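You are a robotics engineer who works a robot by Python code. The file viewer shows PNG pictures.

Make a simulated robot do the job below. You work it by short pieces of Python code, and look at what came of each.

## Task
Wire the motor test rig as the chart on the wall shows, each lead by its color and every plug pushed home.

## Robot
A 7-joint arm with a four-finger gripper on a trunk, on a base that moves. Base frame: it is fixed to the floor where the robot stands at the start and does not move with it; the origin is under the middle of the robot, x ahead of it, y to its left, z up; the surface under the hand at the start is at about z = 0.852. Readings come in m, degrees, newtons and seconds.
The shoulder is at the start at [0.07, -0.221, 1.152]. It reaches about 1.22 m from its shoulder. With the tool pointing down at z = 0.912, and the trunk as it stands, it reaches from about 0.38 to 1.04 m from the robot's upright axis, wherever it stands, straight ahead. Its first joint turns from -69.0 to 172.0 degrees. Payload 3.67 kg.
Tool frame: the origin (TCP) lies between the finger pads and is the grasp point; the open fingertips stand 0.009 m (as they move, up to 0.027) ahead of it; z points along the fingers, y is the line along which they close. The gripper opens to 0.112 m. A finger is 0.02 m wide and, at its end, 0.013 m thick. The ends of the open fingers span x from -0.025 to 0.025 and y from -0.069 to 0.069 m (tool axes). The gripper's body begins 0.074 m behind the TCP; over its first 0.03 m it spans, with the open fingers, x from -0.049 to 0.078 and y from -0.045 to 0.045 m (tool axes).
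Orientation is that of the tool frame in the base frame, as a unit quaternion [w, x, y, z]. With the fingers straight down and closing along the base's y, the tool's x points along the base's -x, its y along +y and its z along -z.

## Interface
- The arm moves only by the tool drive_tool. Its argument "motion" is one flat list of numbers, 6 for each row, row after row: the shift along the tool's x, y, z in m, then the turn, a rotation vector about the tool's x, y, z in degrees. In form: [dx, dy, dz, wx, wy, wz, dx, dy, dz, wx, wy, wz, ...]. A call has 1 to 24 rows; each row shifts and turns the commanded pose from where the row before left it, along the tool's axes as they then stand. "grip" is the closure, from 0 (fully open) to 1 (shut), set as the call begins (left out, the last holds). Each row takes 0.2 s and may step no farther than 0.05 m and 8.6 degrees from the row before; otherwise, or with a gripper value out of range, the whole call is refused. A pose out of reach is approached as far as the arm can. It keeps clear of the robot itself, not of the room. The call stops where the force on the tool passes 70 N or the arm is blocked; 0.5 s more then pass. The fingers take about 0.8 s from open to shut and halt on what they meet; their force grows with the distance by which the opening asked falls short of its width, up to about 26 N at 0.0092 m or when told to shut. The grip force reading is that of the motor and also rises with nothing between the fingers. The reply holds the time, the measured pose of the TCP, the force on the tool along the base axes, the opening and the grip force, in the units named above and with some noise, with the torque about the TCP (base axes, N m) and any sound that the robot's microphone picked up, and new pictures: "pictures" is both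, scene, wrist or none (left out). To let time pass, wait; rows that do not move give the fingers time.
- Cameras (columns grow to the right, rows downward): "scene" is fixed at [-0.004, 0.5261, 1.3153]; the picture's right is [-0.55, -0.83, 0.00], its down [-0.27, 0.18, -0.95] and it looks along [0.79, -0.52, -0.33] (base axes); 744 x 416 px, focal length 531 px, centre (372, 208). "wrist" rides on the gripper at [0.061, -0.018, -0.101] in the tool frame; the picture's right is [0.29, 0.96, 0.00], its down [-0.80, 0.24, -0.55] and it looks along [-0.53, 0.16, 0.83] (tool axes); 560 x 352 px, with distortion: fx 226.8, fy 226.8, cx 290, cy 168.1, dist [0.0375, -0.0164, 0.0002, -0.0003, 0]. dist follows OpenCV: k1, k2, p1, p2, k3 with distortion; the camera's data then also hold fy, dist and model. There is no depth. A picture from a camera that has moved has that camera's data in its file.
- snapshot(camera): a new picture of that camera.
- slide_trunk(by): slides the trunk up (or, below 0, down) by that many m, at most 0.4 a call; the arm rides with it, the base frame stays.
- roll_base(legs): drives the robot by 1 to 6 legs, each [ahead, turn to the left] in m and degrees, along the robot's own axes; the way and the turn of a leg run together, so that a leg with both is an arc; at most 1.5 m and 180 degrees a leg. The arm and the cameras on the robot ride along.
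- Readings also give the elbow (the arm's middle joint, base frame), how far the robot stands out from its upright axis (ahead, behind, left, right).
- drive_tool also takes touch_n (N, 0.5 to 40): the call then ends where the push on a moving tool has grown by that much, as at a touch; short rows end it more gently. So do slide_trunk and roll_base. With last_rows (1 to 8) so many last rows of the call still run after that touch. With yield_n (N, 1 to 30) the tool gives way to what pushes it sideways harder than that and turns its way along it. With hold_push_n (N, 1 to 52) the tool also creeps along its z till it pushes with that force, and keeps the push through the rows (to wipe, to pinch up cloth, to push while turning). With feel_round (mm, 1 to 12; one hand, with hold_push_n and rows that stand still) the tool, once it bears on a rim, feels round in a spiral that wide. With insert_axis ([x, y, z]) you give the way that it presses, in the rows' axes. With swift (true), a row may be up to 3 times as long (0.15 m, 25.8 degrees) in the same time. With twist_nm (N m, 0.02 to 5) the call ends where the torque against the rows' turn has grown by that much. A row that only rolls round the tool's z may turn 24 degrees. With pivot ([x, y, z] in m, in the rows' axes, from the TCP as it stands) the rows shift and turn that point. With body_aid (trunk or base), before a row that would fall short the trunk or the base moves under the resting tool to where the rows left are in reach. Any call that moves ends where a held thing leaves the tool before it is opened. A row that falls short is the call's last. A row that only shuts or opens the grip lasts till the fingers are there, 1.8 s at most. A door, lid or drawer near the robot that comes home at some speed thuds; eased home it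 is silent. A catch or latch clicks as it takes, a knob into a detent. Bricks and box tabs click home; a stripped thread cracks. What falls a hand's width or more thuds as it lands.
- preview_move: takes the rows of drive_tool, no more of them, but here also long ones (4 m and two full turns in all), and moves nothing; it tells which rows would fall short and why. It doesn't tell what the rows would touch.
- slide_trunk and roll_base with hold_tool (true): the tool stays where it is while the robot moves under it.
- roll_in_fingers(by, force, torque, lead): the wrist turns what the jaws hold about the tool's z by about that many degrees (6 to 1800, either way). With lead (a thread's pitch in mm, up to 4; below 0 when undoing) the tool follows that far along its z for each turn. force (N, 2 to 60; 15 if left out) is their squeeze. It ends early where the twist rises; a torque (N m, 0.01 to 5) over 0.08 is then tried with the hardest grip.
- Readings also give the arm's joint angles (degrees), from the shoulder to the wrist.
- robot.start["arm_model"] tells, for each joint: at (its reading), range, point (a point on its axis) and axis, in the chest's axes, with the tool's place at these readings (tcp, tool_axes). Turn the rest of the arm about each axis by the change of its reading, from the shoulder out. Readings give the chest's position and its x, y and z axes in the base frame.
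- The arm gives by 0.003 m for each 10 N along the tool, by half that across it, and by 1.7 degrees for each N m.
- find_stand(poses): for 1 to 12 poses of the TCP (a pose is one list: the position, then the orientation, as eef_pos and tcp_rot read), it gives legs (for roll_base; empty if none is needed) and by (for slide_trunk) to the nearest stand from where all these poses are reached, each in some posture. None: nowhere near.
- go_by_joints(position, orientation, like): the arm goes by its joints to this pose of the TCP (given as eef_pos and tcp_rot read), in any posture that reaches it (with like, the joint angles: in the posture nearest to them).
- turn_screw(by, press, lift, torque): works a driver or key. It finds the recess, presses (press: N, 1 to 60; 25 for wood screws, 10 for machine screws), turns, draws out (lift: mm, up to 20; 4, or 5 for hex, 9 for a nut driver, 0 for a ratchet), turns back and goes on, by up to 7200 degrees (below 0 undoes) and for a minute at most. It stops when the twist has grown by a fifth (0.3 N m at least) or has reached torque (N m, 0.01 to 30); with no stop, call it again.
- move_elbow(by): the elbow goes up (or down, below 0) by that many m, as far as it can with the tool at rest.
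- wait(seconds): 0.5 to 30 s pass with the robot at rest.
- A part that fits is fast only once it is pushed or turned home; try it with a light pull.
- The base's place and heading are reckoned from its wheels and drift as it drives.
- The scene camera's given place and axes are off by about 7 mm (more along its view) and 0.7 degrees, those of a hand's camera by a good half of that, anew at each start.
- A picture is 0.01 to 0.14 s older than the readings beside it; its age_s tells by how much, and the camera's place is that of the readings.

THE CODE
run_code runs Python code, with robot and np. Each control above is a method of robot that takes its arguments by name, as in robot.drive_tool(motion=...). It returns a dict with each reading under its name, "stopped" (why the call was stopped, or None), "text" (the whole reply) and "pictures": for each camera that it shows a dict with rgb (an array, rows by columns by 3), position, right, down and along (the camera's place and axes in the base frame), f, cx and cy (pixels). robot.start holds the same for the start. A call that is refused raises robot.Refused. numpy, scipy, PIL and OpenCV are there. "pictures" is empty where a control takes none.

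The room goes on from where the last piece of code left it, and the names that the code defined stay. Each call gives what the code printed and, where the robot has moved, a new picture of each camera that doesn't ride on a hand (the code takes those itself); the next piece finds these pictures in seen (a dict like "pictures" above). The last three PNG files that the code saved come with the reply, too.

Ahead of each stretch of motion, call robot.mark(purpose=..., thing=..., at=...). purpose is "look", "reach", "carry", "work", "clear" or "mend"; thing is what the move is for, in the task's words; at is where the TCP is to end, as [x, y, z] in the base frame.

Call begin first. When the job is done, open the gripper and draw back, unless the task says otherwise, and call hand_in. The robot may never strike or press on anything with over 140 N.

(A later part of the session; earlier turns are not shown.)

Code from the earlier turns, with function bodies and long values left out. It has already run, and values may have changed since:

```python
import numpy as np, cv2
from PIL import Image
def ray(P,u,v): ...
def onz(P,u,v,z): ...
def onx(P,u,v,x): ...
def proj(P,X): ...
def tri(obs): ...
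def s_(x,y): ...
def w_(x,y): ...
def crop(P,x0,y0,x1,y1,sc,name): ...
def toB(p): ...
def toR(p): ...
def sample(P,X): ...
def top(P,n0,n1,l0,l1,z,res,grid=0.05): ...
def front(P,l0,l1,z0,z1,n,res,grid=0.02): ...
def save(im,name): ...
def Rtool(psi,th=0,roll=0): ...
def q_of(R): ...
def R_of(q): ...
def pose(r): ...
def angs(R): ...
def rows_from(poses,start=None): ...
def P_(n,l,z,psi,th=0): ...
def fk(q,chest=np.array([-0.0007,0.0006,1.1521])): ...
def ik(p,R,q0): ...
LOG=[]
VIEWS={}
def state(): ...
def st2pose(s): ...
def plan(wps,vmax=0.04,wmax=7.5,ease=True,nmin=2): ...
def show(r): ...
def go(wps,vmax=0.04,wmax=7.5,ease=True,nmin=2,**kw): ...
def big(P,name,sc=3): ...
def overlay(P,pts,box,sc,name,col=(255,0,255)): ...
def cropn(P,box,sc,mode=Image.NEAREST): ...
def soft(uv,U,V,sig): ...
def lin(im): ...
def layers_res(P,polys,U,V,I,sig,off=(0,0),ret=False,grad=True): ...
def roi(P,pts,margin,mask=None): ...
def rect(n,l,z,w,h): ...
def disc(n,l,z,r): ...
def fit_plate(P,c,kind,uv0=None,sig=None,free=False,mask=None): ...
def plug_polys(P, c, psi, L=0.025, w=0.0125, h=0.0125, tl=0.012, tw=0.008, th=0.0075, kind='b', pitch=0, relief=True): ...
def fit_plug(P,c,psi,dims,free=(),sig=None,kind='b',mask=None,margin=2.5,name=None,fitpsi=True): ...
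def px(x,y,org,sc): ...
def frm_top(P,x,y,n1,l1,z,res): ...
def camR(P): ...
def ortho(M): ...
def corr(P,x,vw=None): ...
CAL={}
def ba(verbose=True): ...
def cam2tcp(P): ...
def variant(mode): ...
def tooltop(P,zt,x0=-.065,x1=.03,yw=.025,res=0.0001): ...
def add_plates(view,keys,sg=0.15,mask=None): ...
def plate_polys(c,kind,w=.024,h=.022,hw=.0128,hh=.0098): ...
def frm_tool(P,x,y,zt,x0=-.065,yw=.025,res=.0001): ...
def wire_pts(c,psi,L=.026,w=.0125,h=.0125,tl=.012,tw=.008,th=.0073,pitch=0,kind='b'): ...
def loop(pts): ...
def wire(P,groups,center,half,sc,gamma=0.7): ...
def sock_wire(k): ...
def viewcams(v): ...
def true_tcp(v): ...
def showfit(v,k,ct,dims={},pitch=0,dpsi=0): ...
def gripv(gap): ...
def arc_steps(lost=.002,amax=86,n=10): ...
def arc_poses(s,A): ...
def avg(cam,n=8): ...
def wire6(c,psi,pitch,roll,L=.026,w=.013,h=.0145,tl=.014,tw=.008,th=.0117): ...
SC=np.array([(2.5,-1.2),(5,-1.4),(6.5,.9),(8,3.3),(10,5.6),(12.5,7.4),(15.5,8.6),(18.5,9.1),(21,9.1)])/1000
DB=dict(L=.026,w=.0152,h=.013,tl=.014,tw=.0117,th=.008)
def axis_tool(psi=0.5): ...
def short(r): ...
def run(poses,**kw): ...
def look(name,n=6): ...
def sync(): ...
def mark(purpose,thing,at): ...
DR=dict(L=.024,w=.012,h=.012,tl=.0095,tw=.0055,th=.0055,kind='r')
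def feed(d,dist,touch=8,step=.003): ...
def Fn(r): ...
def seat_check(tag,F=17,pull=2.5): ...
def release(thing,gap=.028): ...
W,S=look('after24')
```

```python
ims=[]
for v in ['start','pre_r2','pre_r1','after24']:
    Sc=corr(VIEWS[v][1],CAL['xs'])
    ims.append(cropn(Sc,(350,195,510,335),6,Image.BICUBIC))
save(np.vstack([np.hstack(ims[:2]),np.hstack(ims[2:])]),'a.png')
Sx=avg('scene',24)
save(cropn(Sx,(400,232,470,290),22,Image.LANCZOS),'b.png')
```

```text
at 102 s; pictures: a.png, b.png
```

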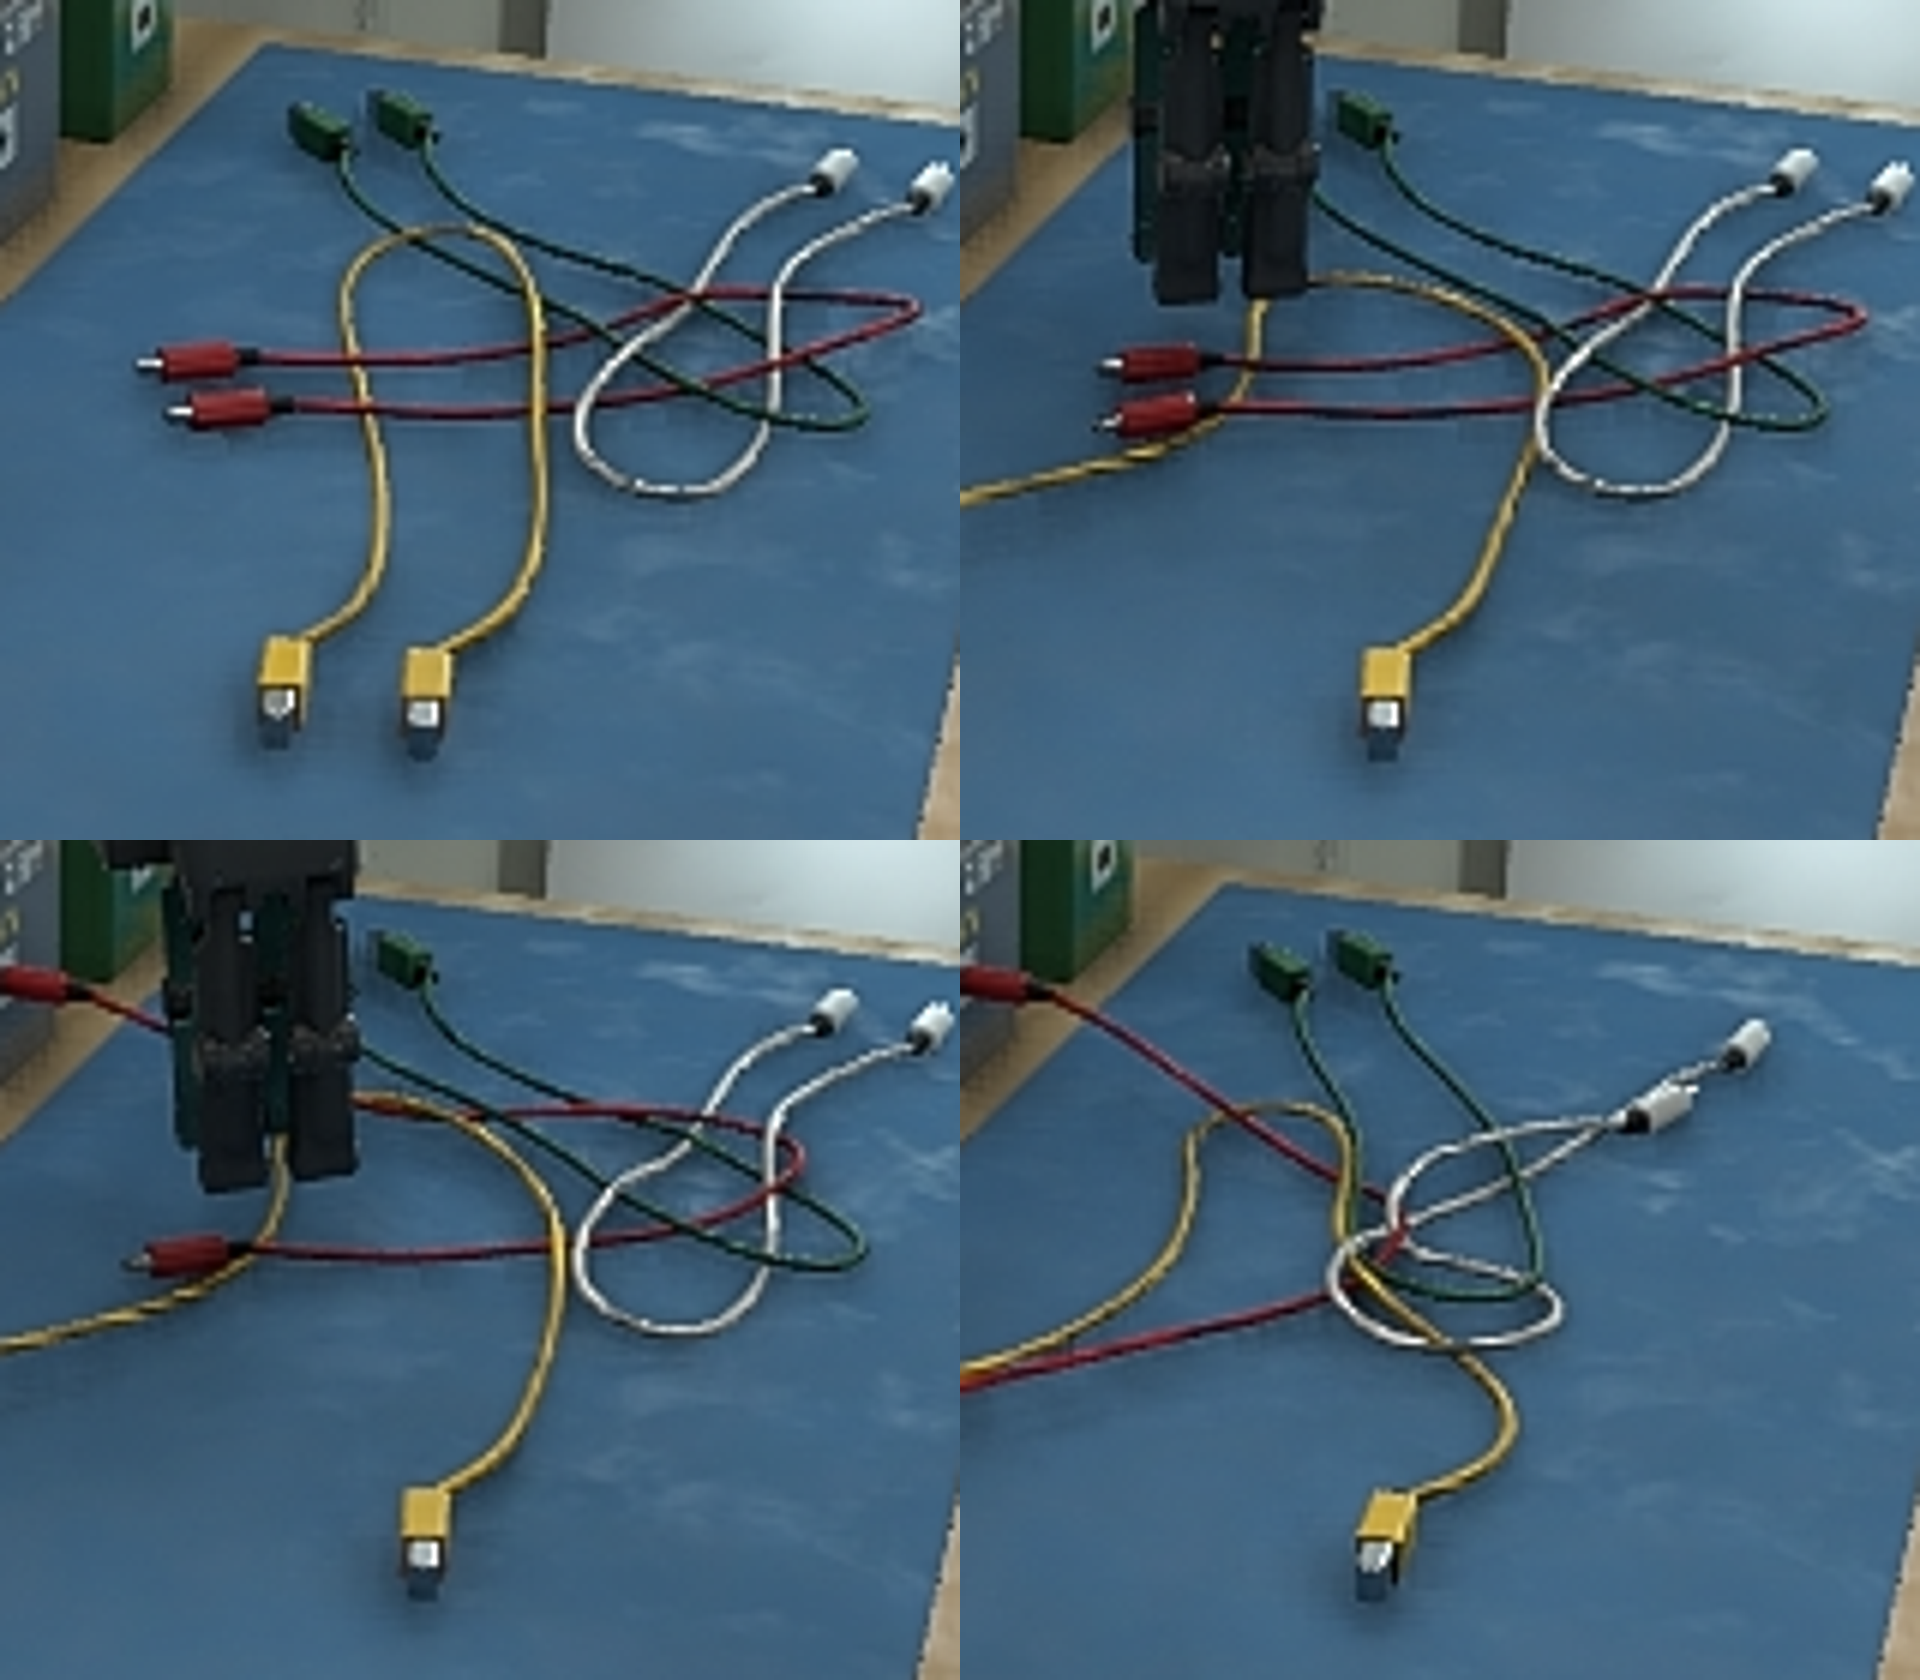

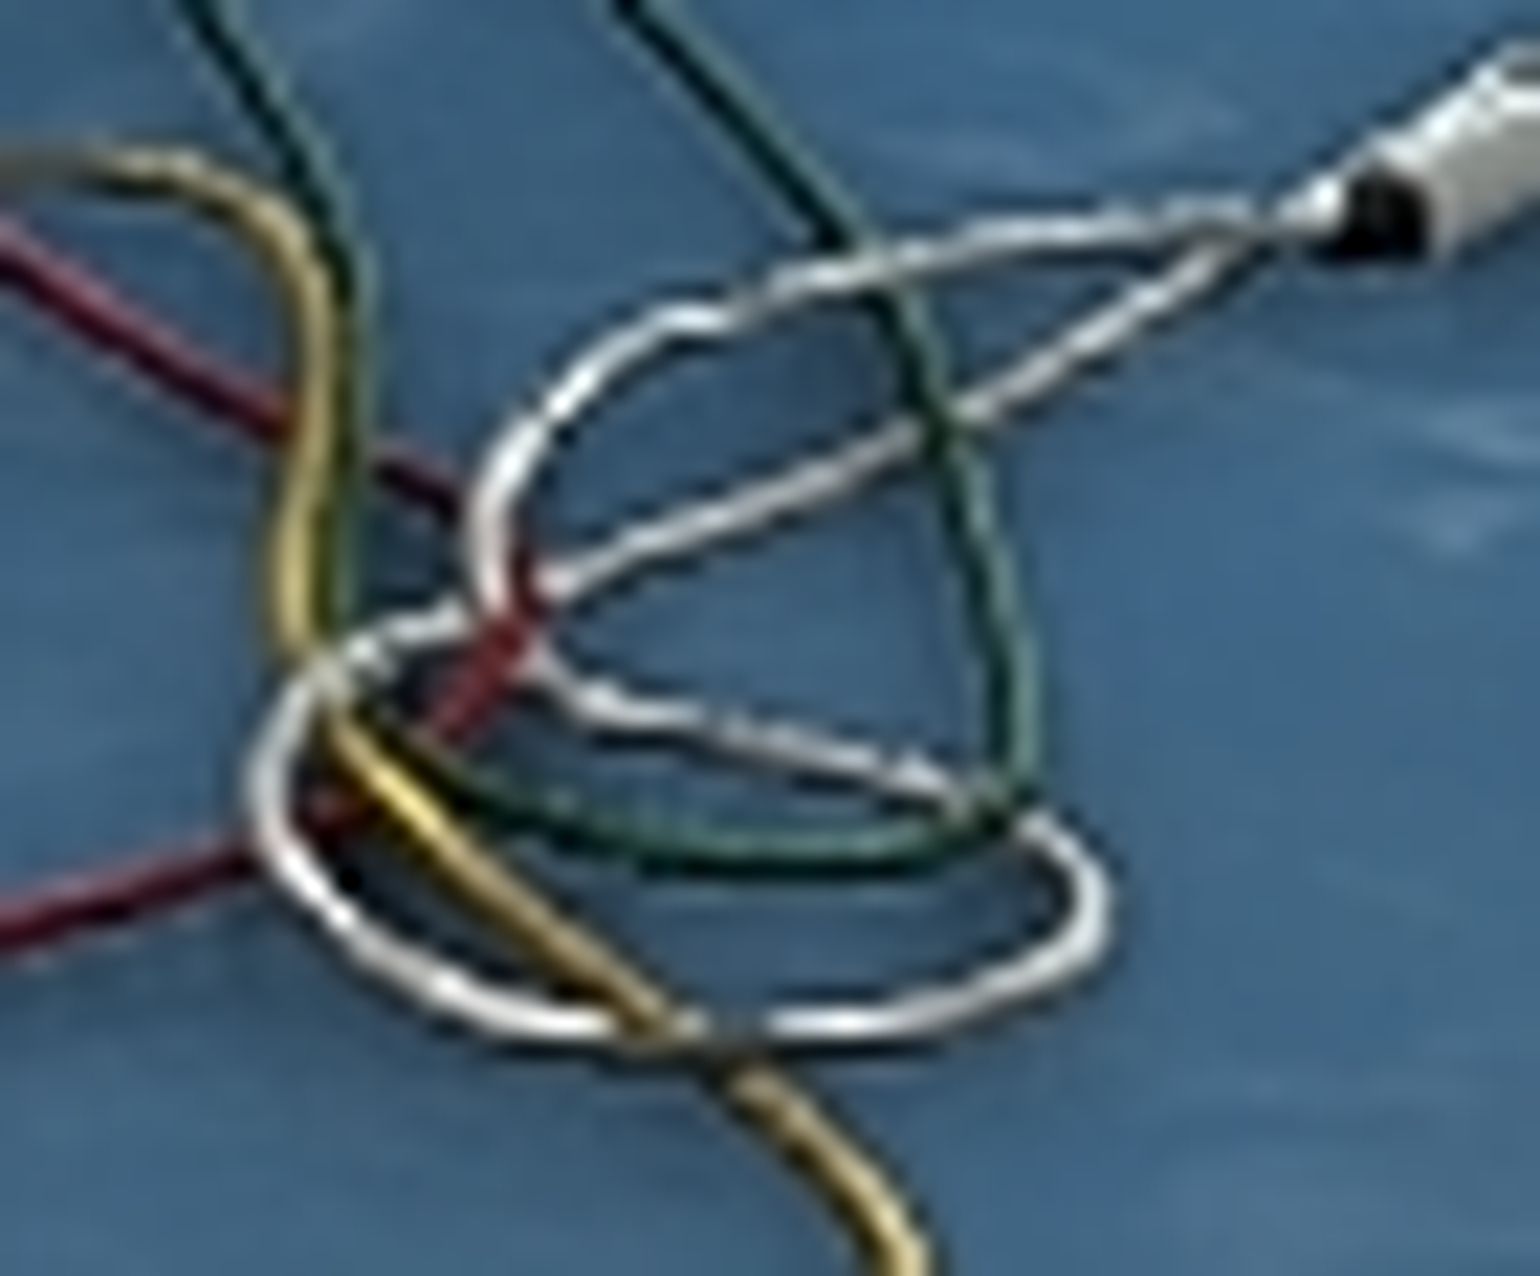

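```python
tg=np.array([0.649,-0.7535,0.918,-48,0,0])
mark('reach','green plug',[0.649,-0.7535,0.882])
go([[0.672,-0.33,0.958,-4,0,0],[0.648,-0.55,0.962,-28,0,0],[0.648,-0.72,0.942,-46,0,0],tg],vmax=0.045,grip=gripv(0.026))
W,S=look('pre_g1'); big(W,'w.png')
save(top(W,0.60,0.72,-0.84,-0.70,0.868,0.00012,0.01),'a.png')
```

```text
[]
t 106.0 rig [ 0.6456 -0.7548  0.9151] ang [-48.21   0.21   0.25] F [-0.2 -0.8 -0.9] T [-0.01 -0.03 -0.01] gap 0.026 0.1 stop None
cam-read mm [-1.2  1.1 -0.8] cmd [  0.649   -0.7535   0.918  -48.       0.       0.    ]
at 106 s; pictures: scene, w.png, a.png
```

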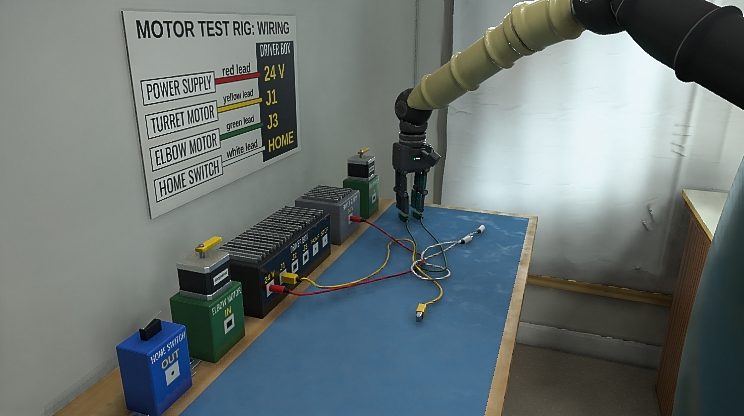

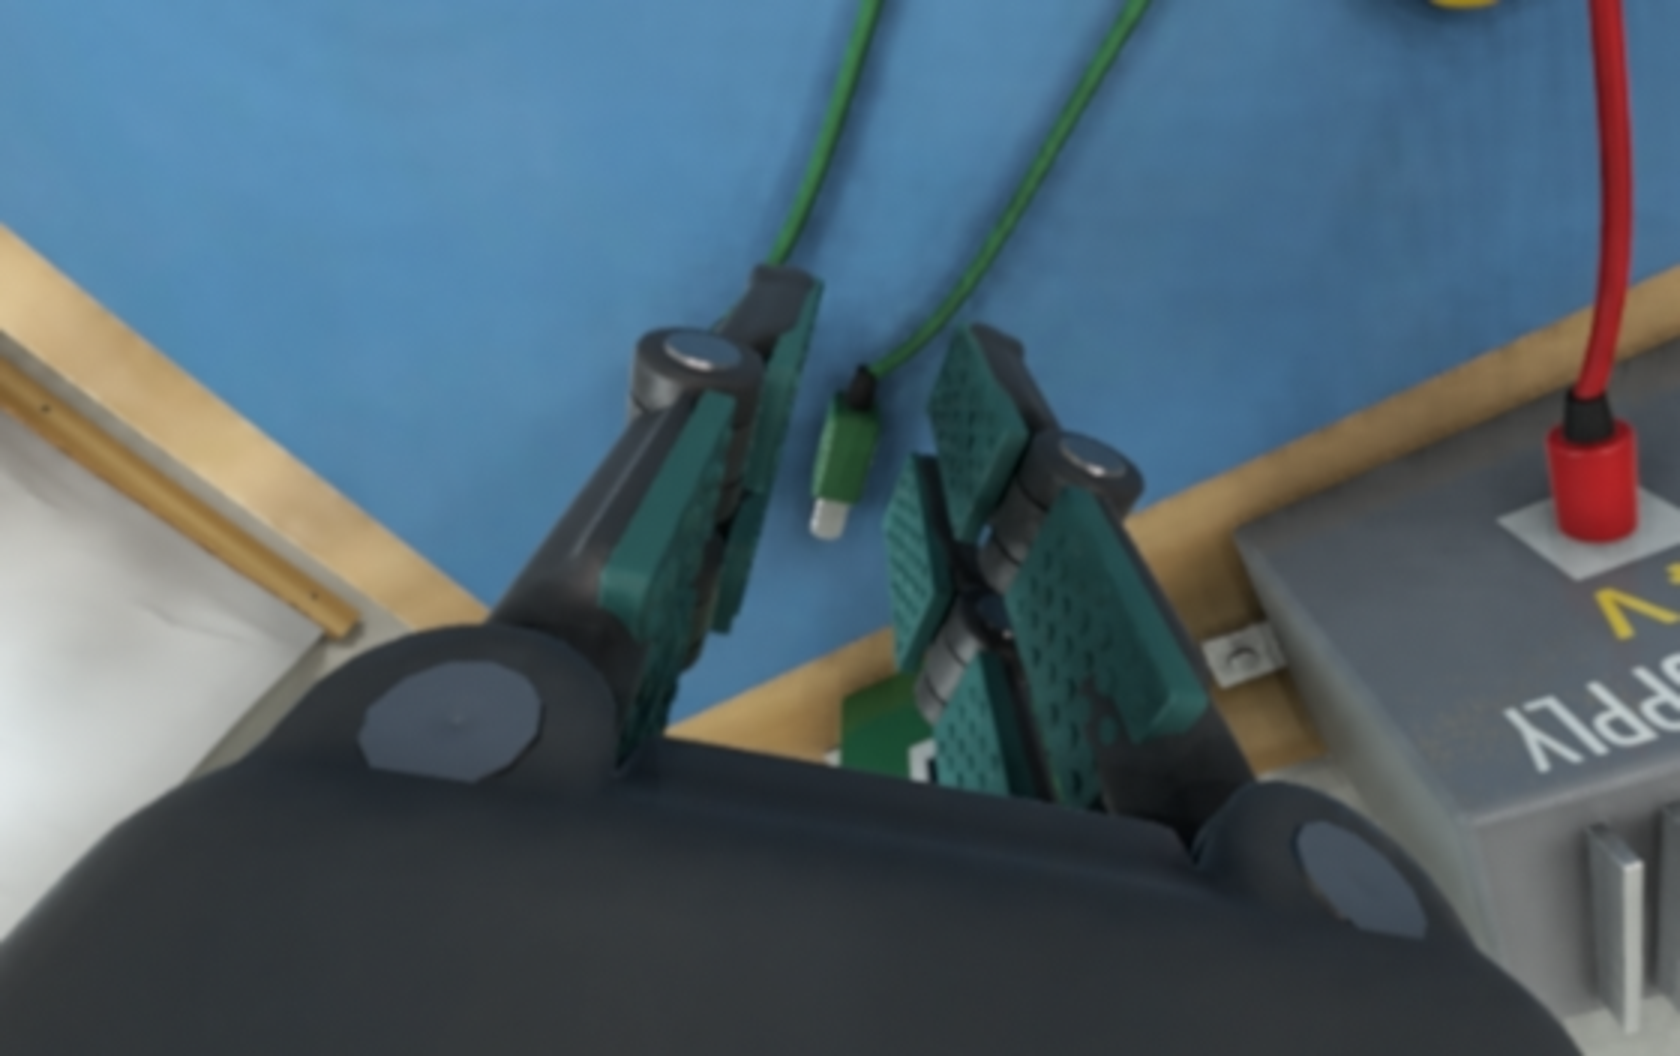

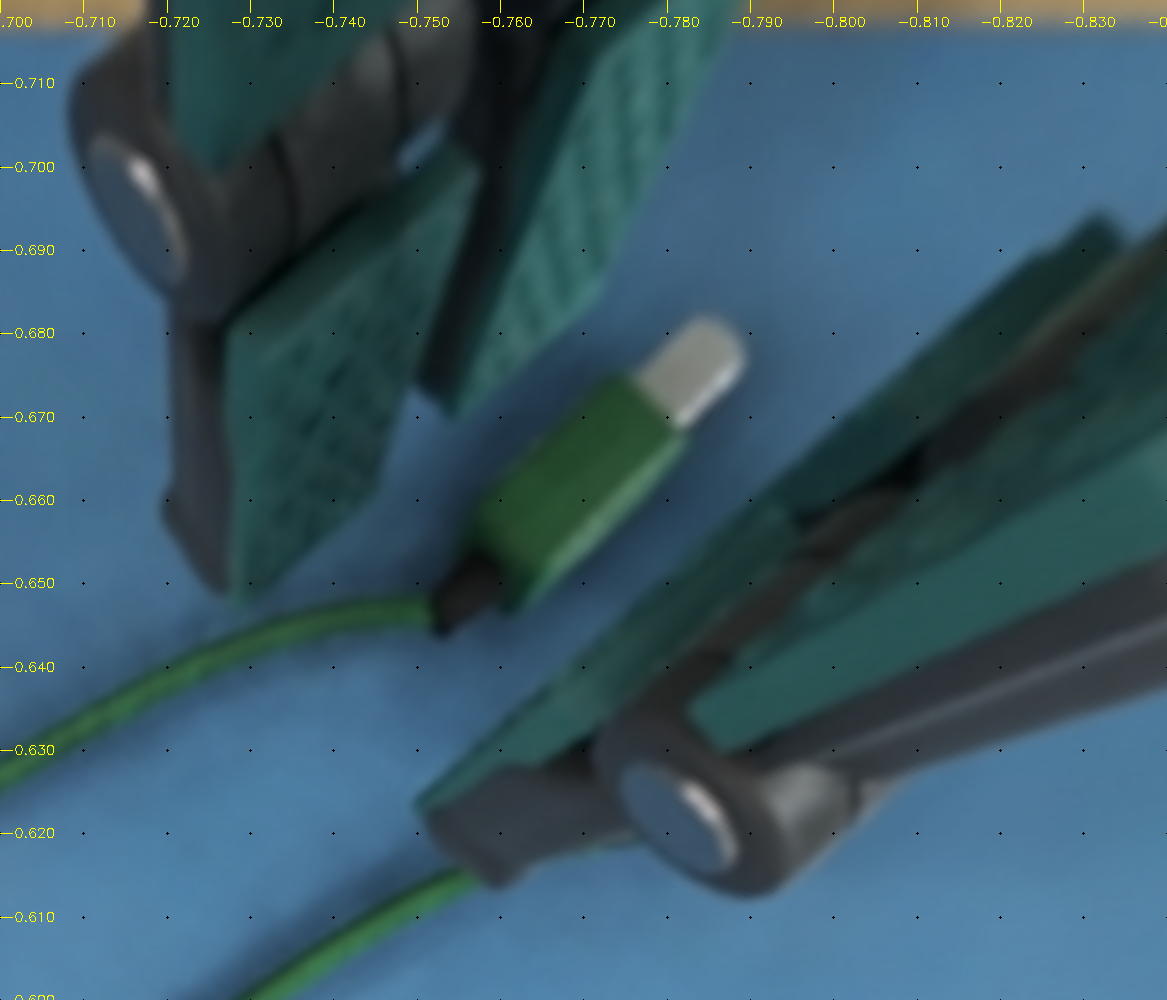

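```python
c=np.array([0.6715,-0.7785,0.8604])
G=[(wire6(c,-45,0,0,L=.026,w=.013,h=.016),(255,0,255))]
save(wire(W,G,c-[.006,-.006,0],40,11),'a.png')
save(wire(S,G,c-[.006,-.006,0],16,26),'b.png')
Wy=viewcams('pre_y2')[0]
save(np.hstack([tooltop(W,W['tcp'][0][2]-0.868),tooltop(Wy,Wy['tcp'][0][2]-0.868)]),'c.png')
print(toR(W['tcp'][0]),toR(Wy['tcp'][0]))
```

```text
crop origin 240 112 scale 11
crop origin 387 200 scale 26
[ 0.6456 -0.7548  0.9151] [ 0.548  -0.3603  0.9154]
at 106 s; pictures: a.png, b.png, c.png
```

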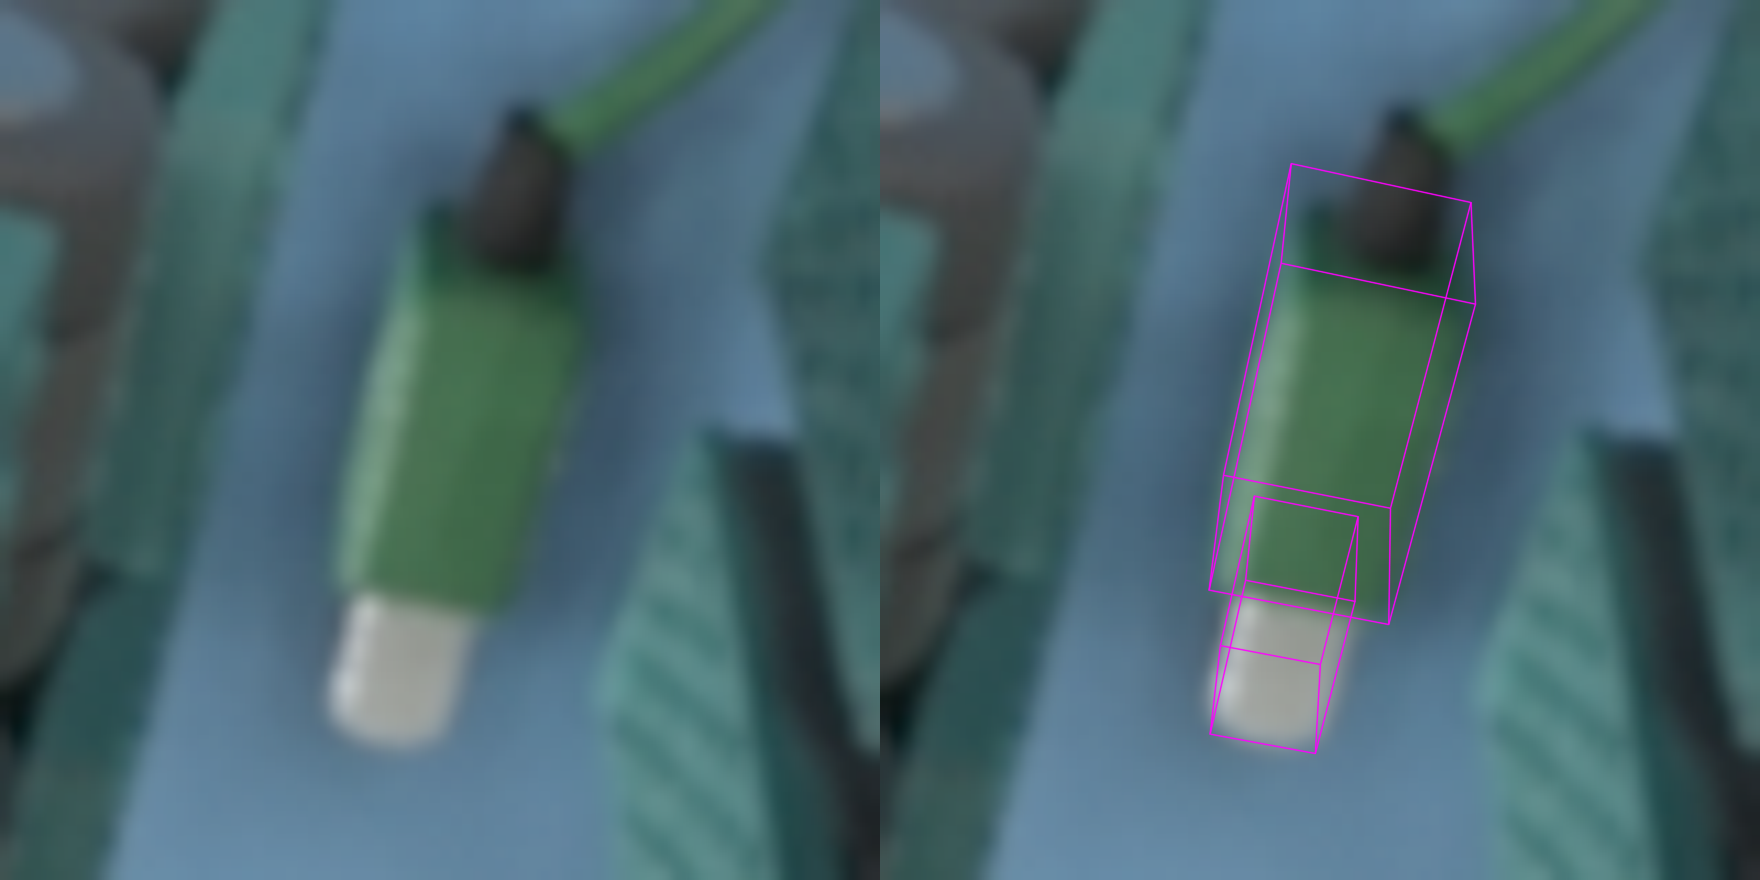

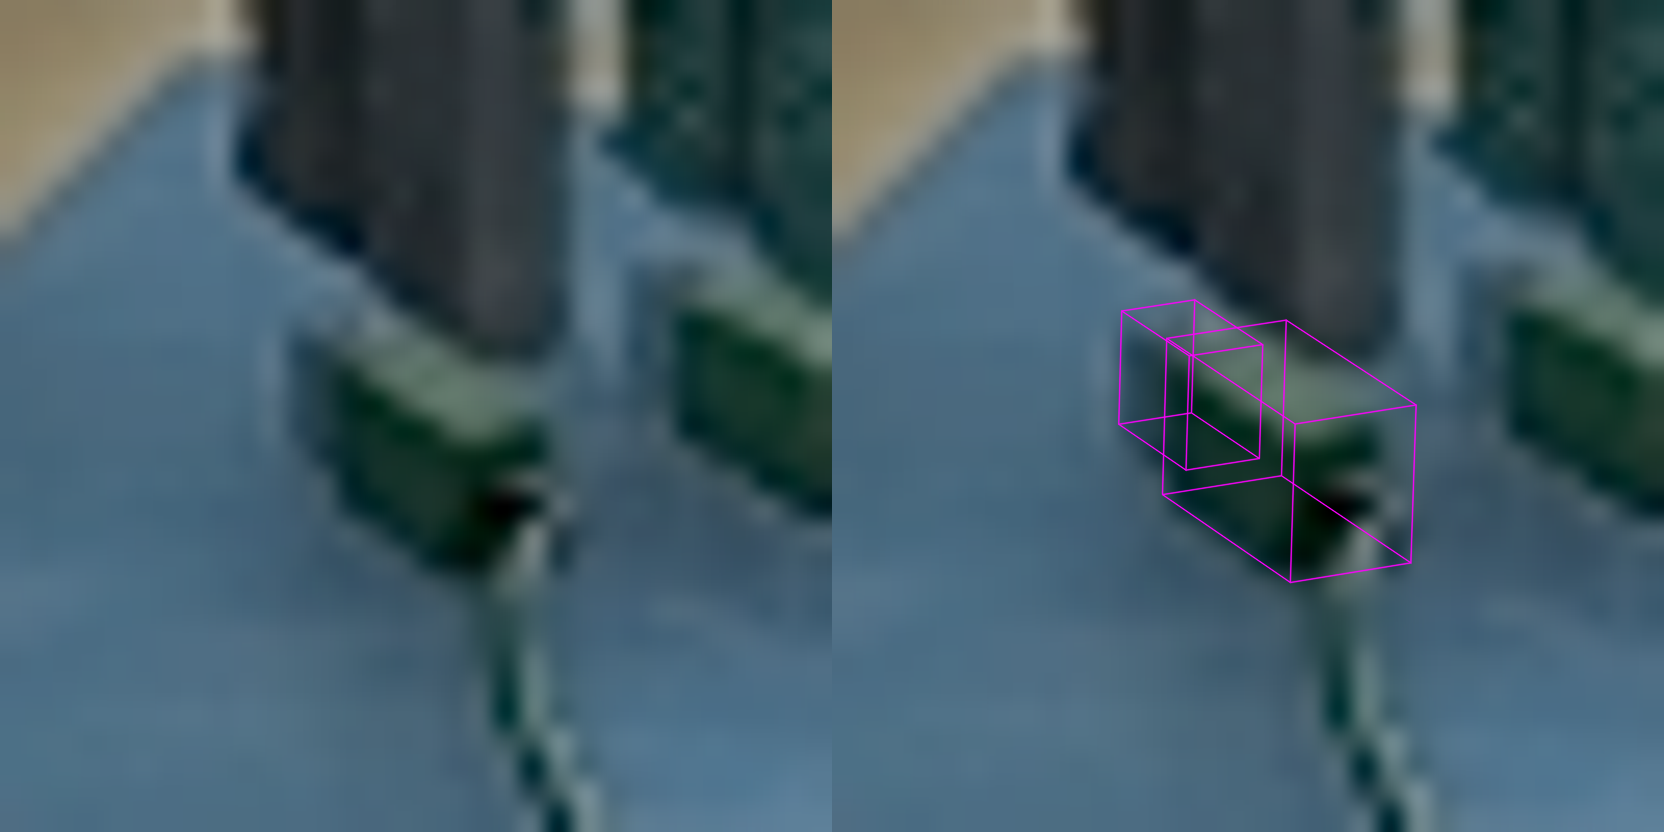

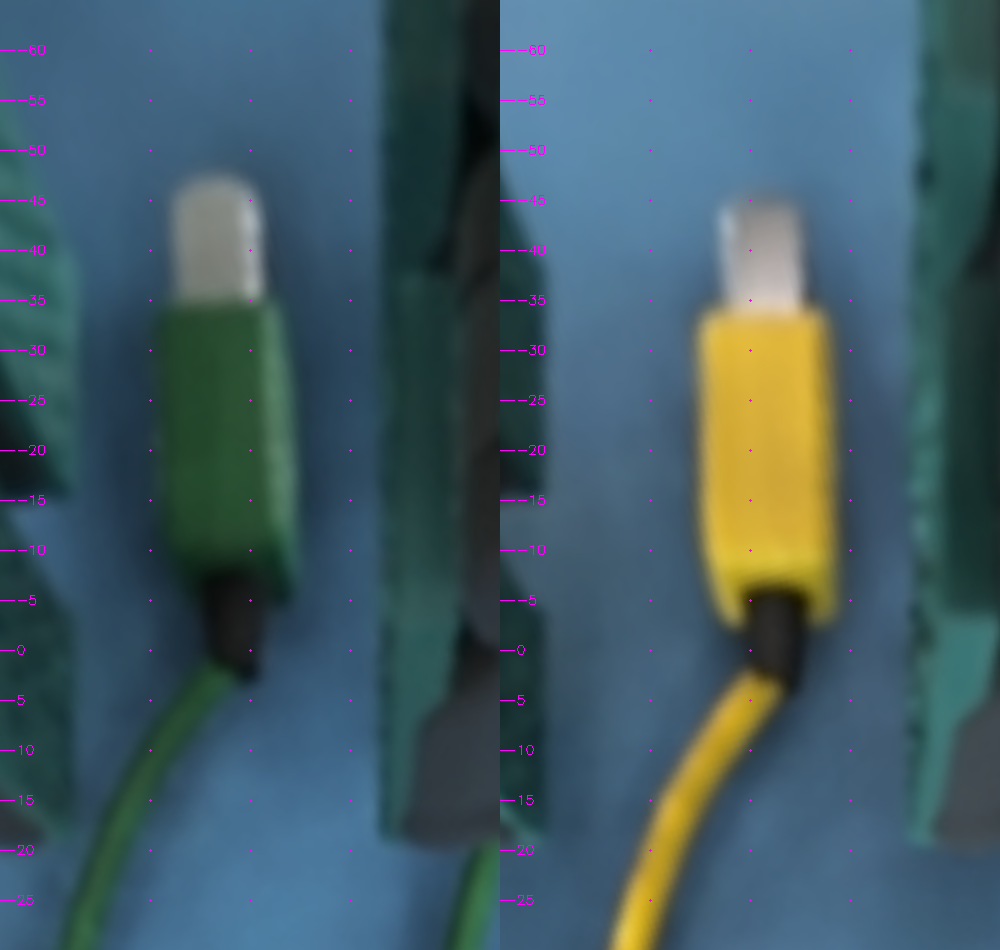

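```python
def act(): 
    p,R=pose(LOG[-1]); return np.r_[toR(p),angs(R)]
def fr(psi):
    p=np.radians(psi); return np.array([np.cos(p),np.sin(p),0]),np.array([np.sin(p),-np.cos(p),0])
f,rt=fr(-45.5); g1=np.array([0.6715,-0.7785,0.8604])
T=g1-0.002*f+0.0041*rt; T[2]=0.8815
off=state()[:3]-act()[:3]; print(off,T)
mark('reach','green plug',T)
go([np.r_[T[:2]+off[:2]*.6-0.010*f[:2],0.911,-46,0,0],np.r_[T[:2]+off[:2]*.6,0.902,-45.5,0,0]],vmax=0.016)
W,S=look('pre2_g1')
save(tooltop(W,W['tcp'][0][2]-0.868,x0=-.04,x1=.05,yw=.05),'a.png'); print(act(),T)
```

```text
[0.0034 0.0013 0.0029] [ 0.6672 -0.7799  0.8815]
[]
t 107.2 rig [ 0.6655 -0.7794  0.8983] ang [-45.8   -0.13   0.22] F [ 0.  -0.5  1.1] T [ 0.01 -0.01 -0.02] gap 0.026 0.1 stop None
cam-read mm [ 0.8 -0.   1.6] cmd [  0.6692  -0.7792   0.902  -45.5      0.       0.    ]
[  0.6655  -0.7794   0.8983 -45.7971  -0.1321   0.2195] [ 0.6672 -0.7799  0.8815]
at 107 s; pictures: scene, a.png
```

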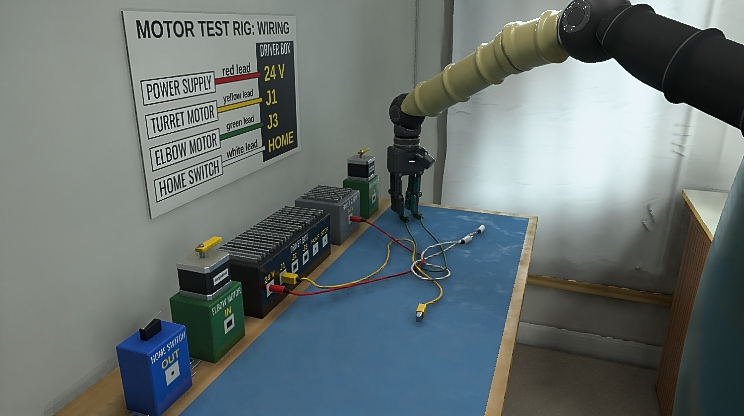

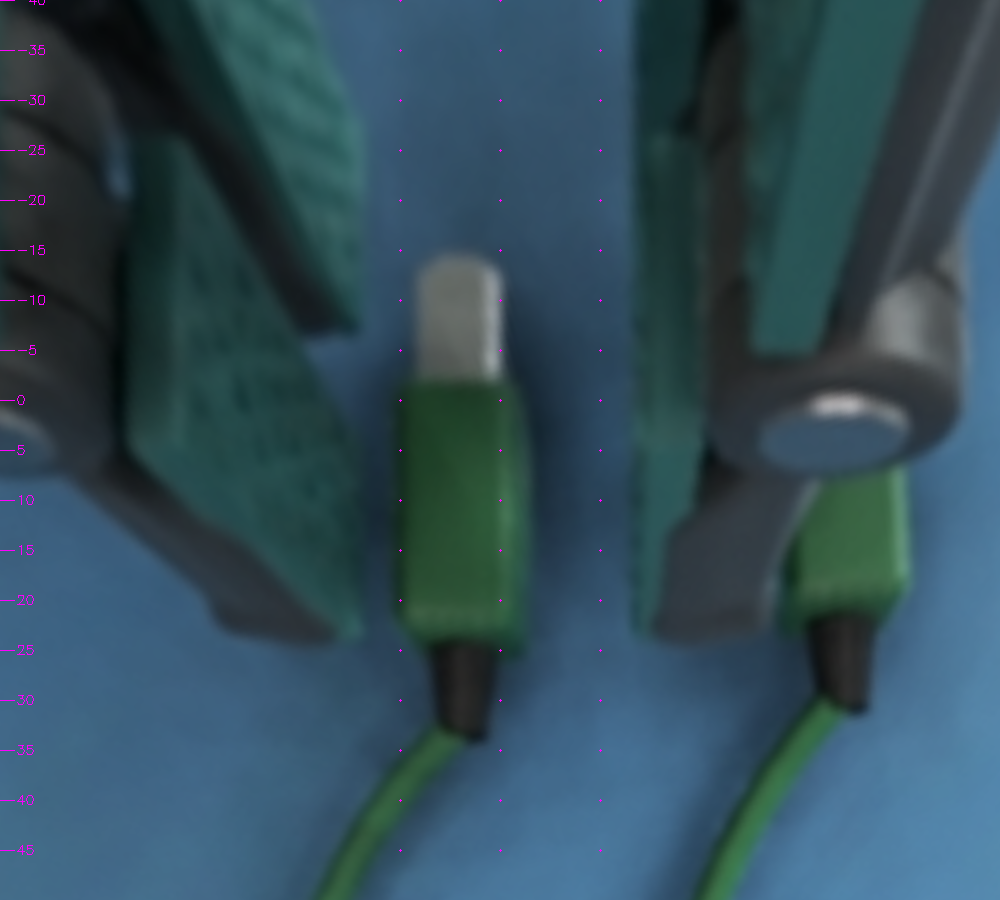

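```python
s=state()
run([st2pose(s+[0,0,-z,0,0,0]) for z in (.005,.010,.0145,.0168)],touch_n=4)
W,S=look('sc0_g1')
save(tooltop(W,W['tcp'][0][2]-0.868,x0=-.04,x1=.05,yw=.05),'a.png'); print(act())
print('y2 ref',toR(VIEWS['sc0'][0]['tcp'][0]),toR(VIEWS['sc0'][0]['camtcp'][0]),toR(VIEWS['sc0'][0]['cmd'][0]),toR(VIEWS['sc1'][0]['tcp'][0]))
```

```text
[]
t 108.3 rig [ 0.6651 -0.781   0.8828] ang [-45.8   -0.02   0.23] F [-0.7  0.  -1. ] T [-0.    0.01 -0.01] gap 0.026 0.1 stop None
cam-read mm [1.6 2.1 0.5] cmd [  0.6692  -0.7792   0.8852 -45.5      0.       0.    ]
[  0.6651  -0.781    0.8828 -45.7968  -0.0179   0.2285]
Traceback (most recent call last):
  File "code64", line 5, in <module>
    print('y2 ref',toR(VIEWS['sc0'][0]['tcp'][0]),toR(VIEWS['sc0'][0]['camtcp'][0]),toR(VIEWS['sc0'][0]['cmd'][0]),toR(VIEWS['sc1'][0]['tcp'][0]))
                                                      ~~~~~~~~~~~~~~~^^^^^^^^^^
KeyError: 'camtcp'
at 108 s; pictures: scene, a.png
```

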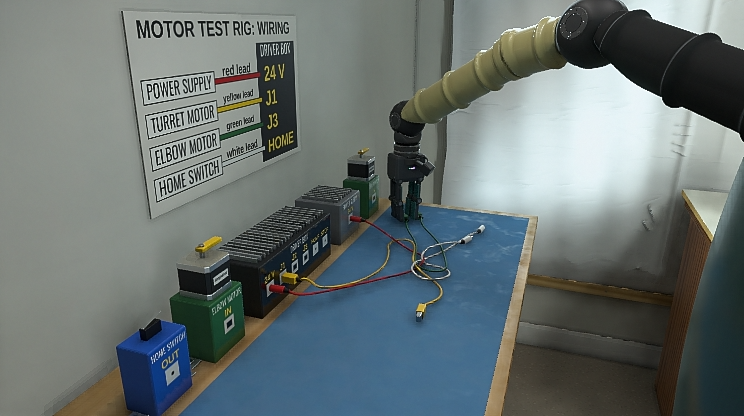

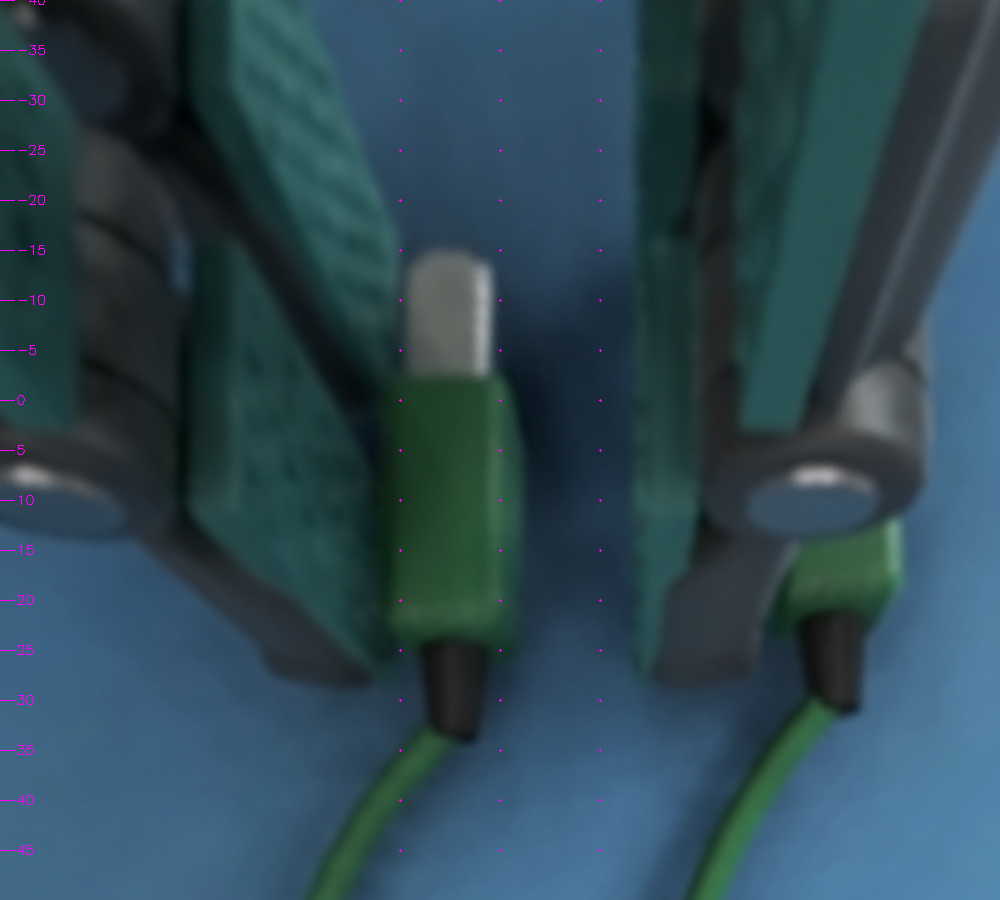

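```python
A0=state()
SC2=np.array([(1.8,-1.8),(4.8,-2.2),(6.5,-.5),(8,1.8),(10,4.2),(12.5,6.2),(15.5,7.6),(18.5,8.3),(21,8.3)])/1000
mark('work','roll the green plug flat',A0[:3]+rt*.021+[0,0,.008])
run(arc_poses(A0,SC2),grip=gripv(.030))
W,S=look('sc1_g1')
save(tooltop(W,W['tcp'][0][2]-0.866,x0=-.04,x1=.06,yw=.05),'a.png'); big(W,'w.png')
save(cropn(S,(385,190,445,240),16,Image.BICUBIC),'b.png')
```

```text
[]
t 110.6 rig [ 0.6512 -0.7944  0.891 ] ang [-45.68  -0.15   0.45] F [-0.1 -0.7 -0.1] T [ 0.04  0.01 -0.02] gap 0.0301 0.1 stop None
cam-read mm [-1.   0.9  0.9] cmd [  0.6542  -0.7939   0.8935 -45.5      0.       0.    ]
at 111 s; pictures: scene, a.png, w.png, b.png
```

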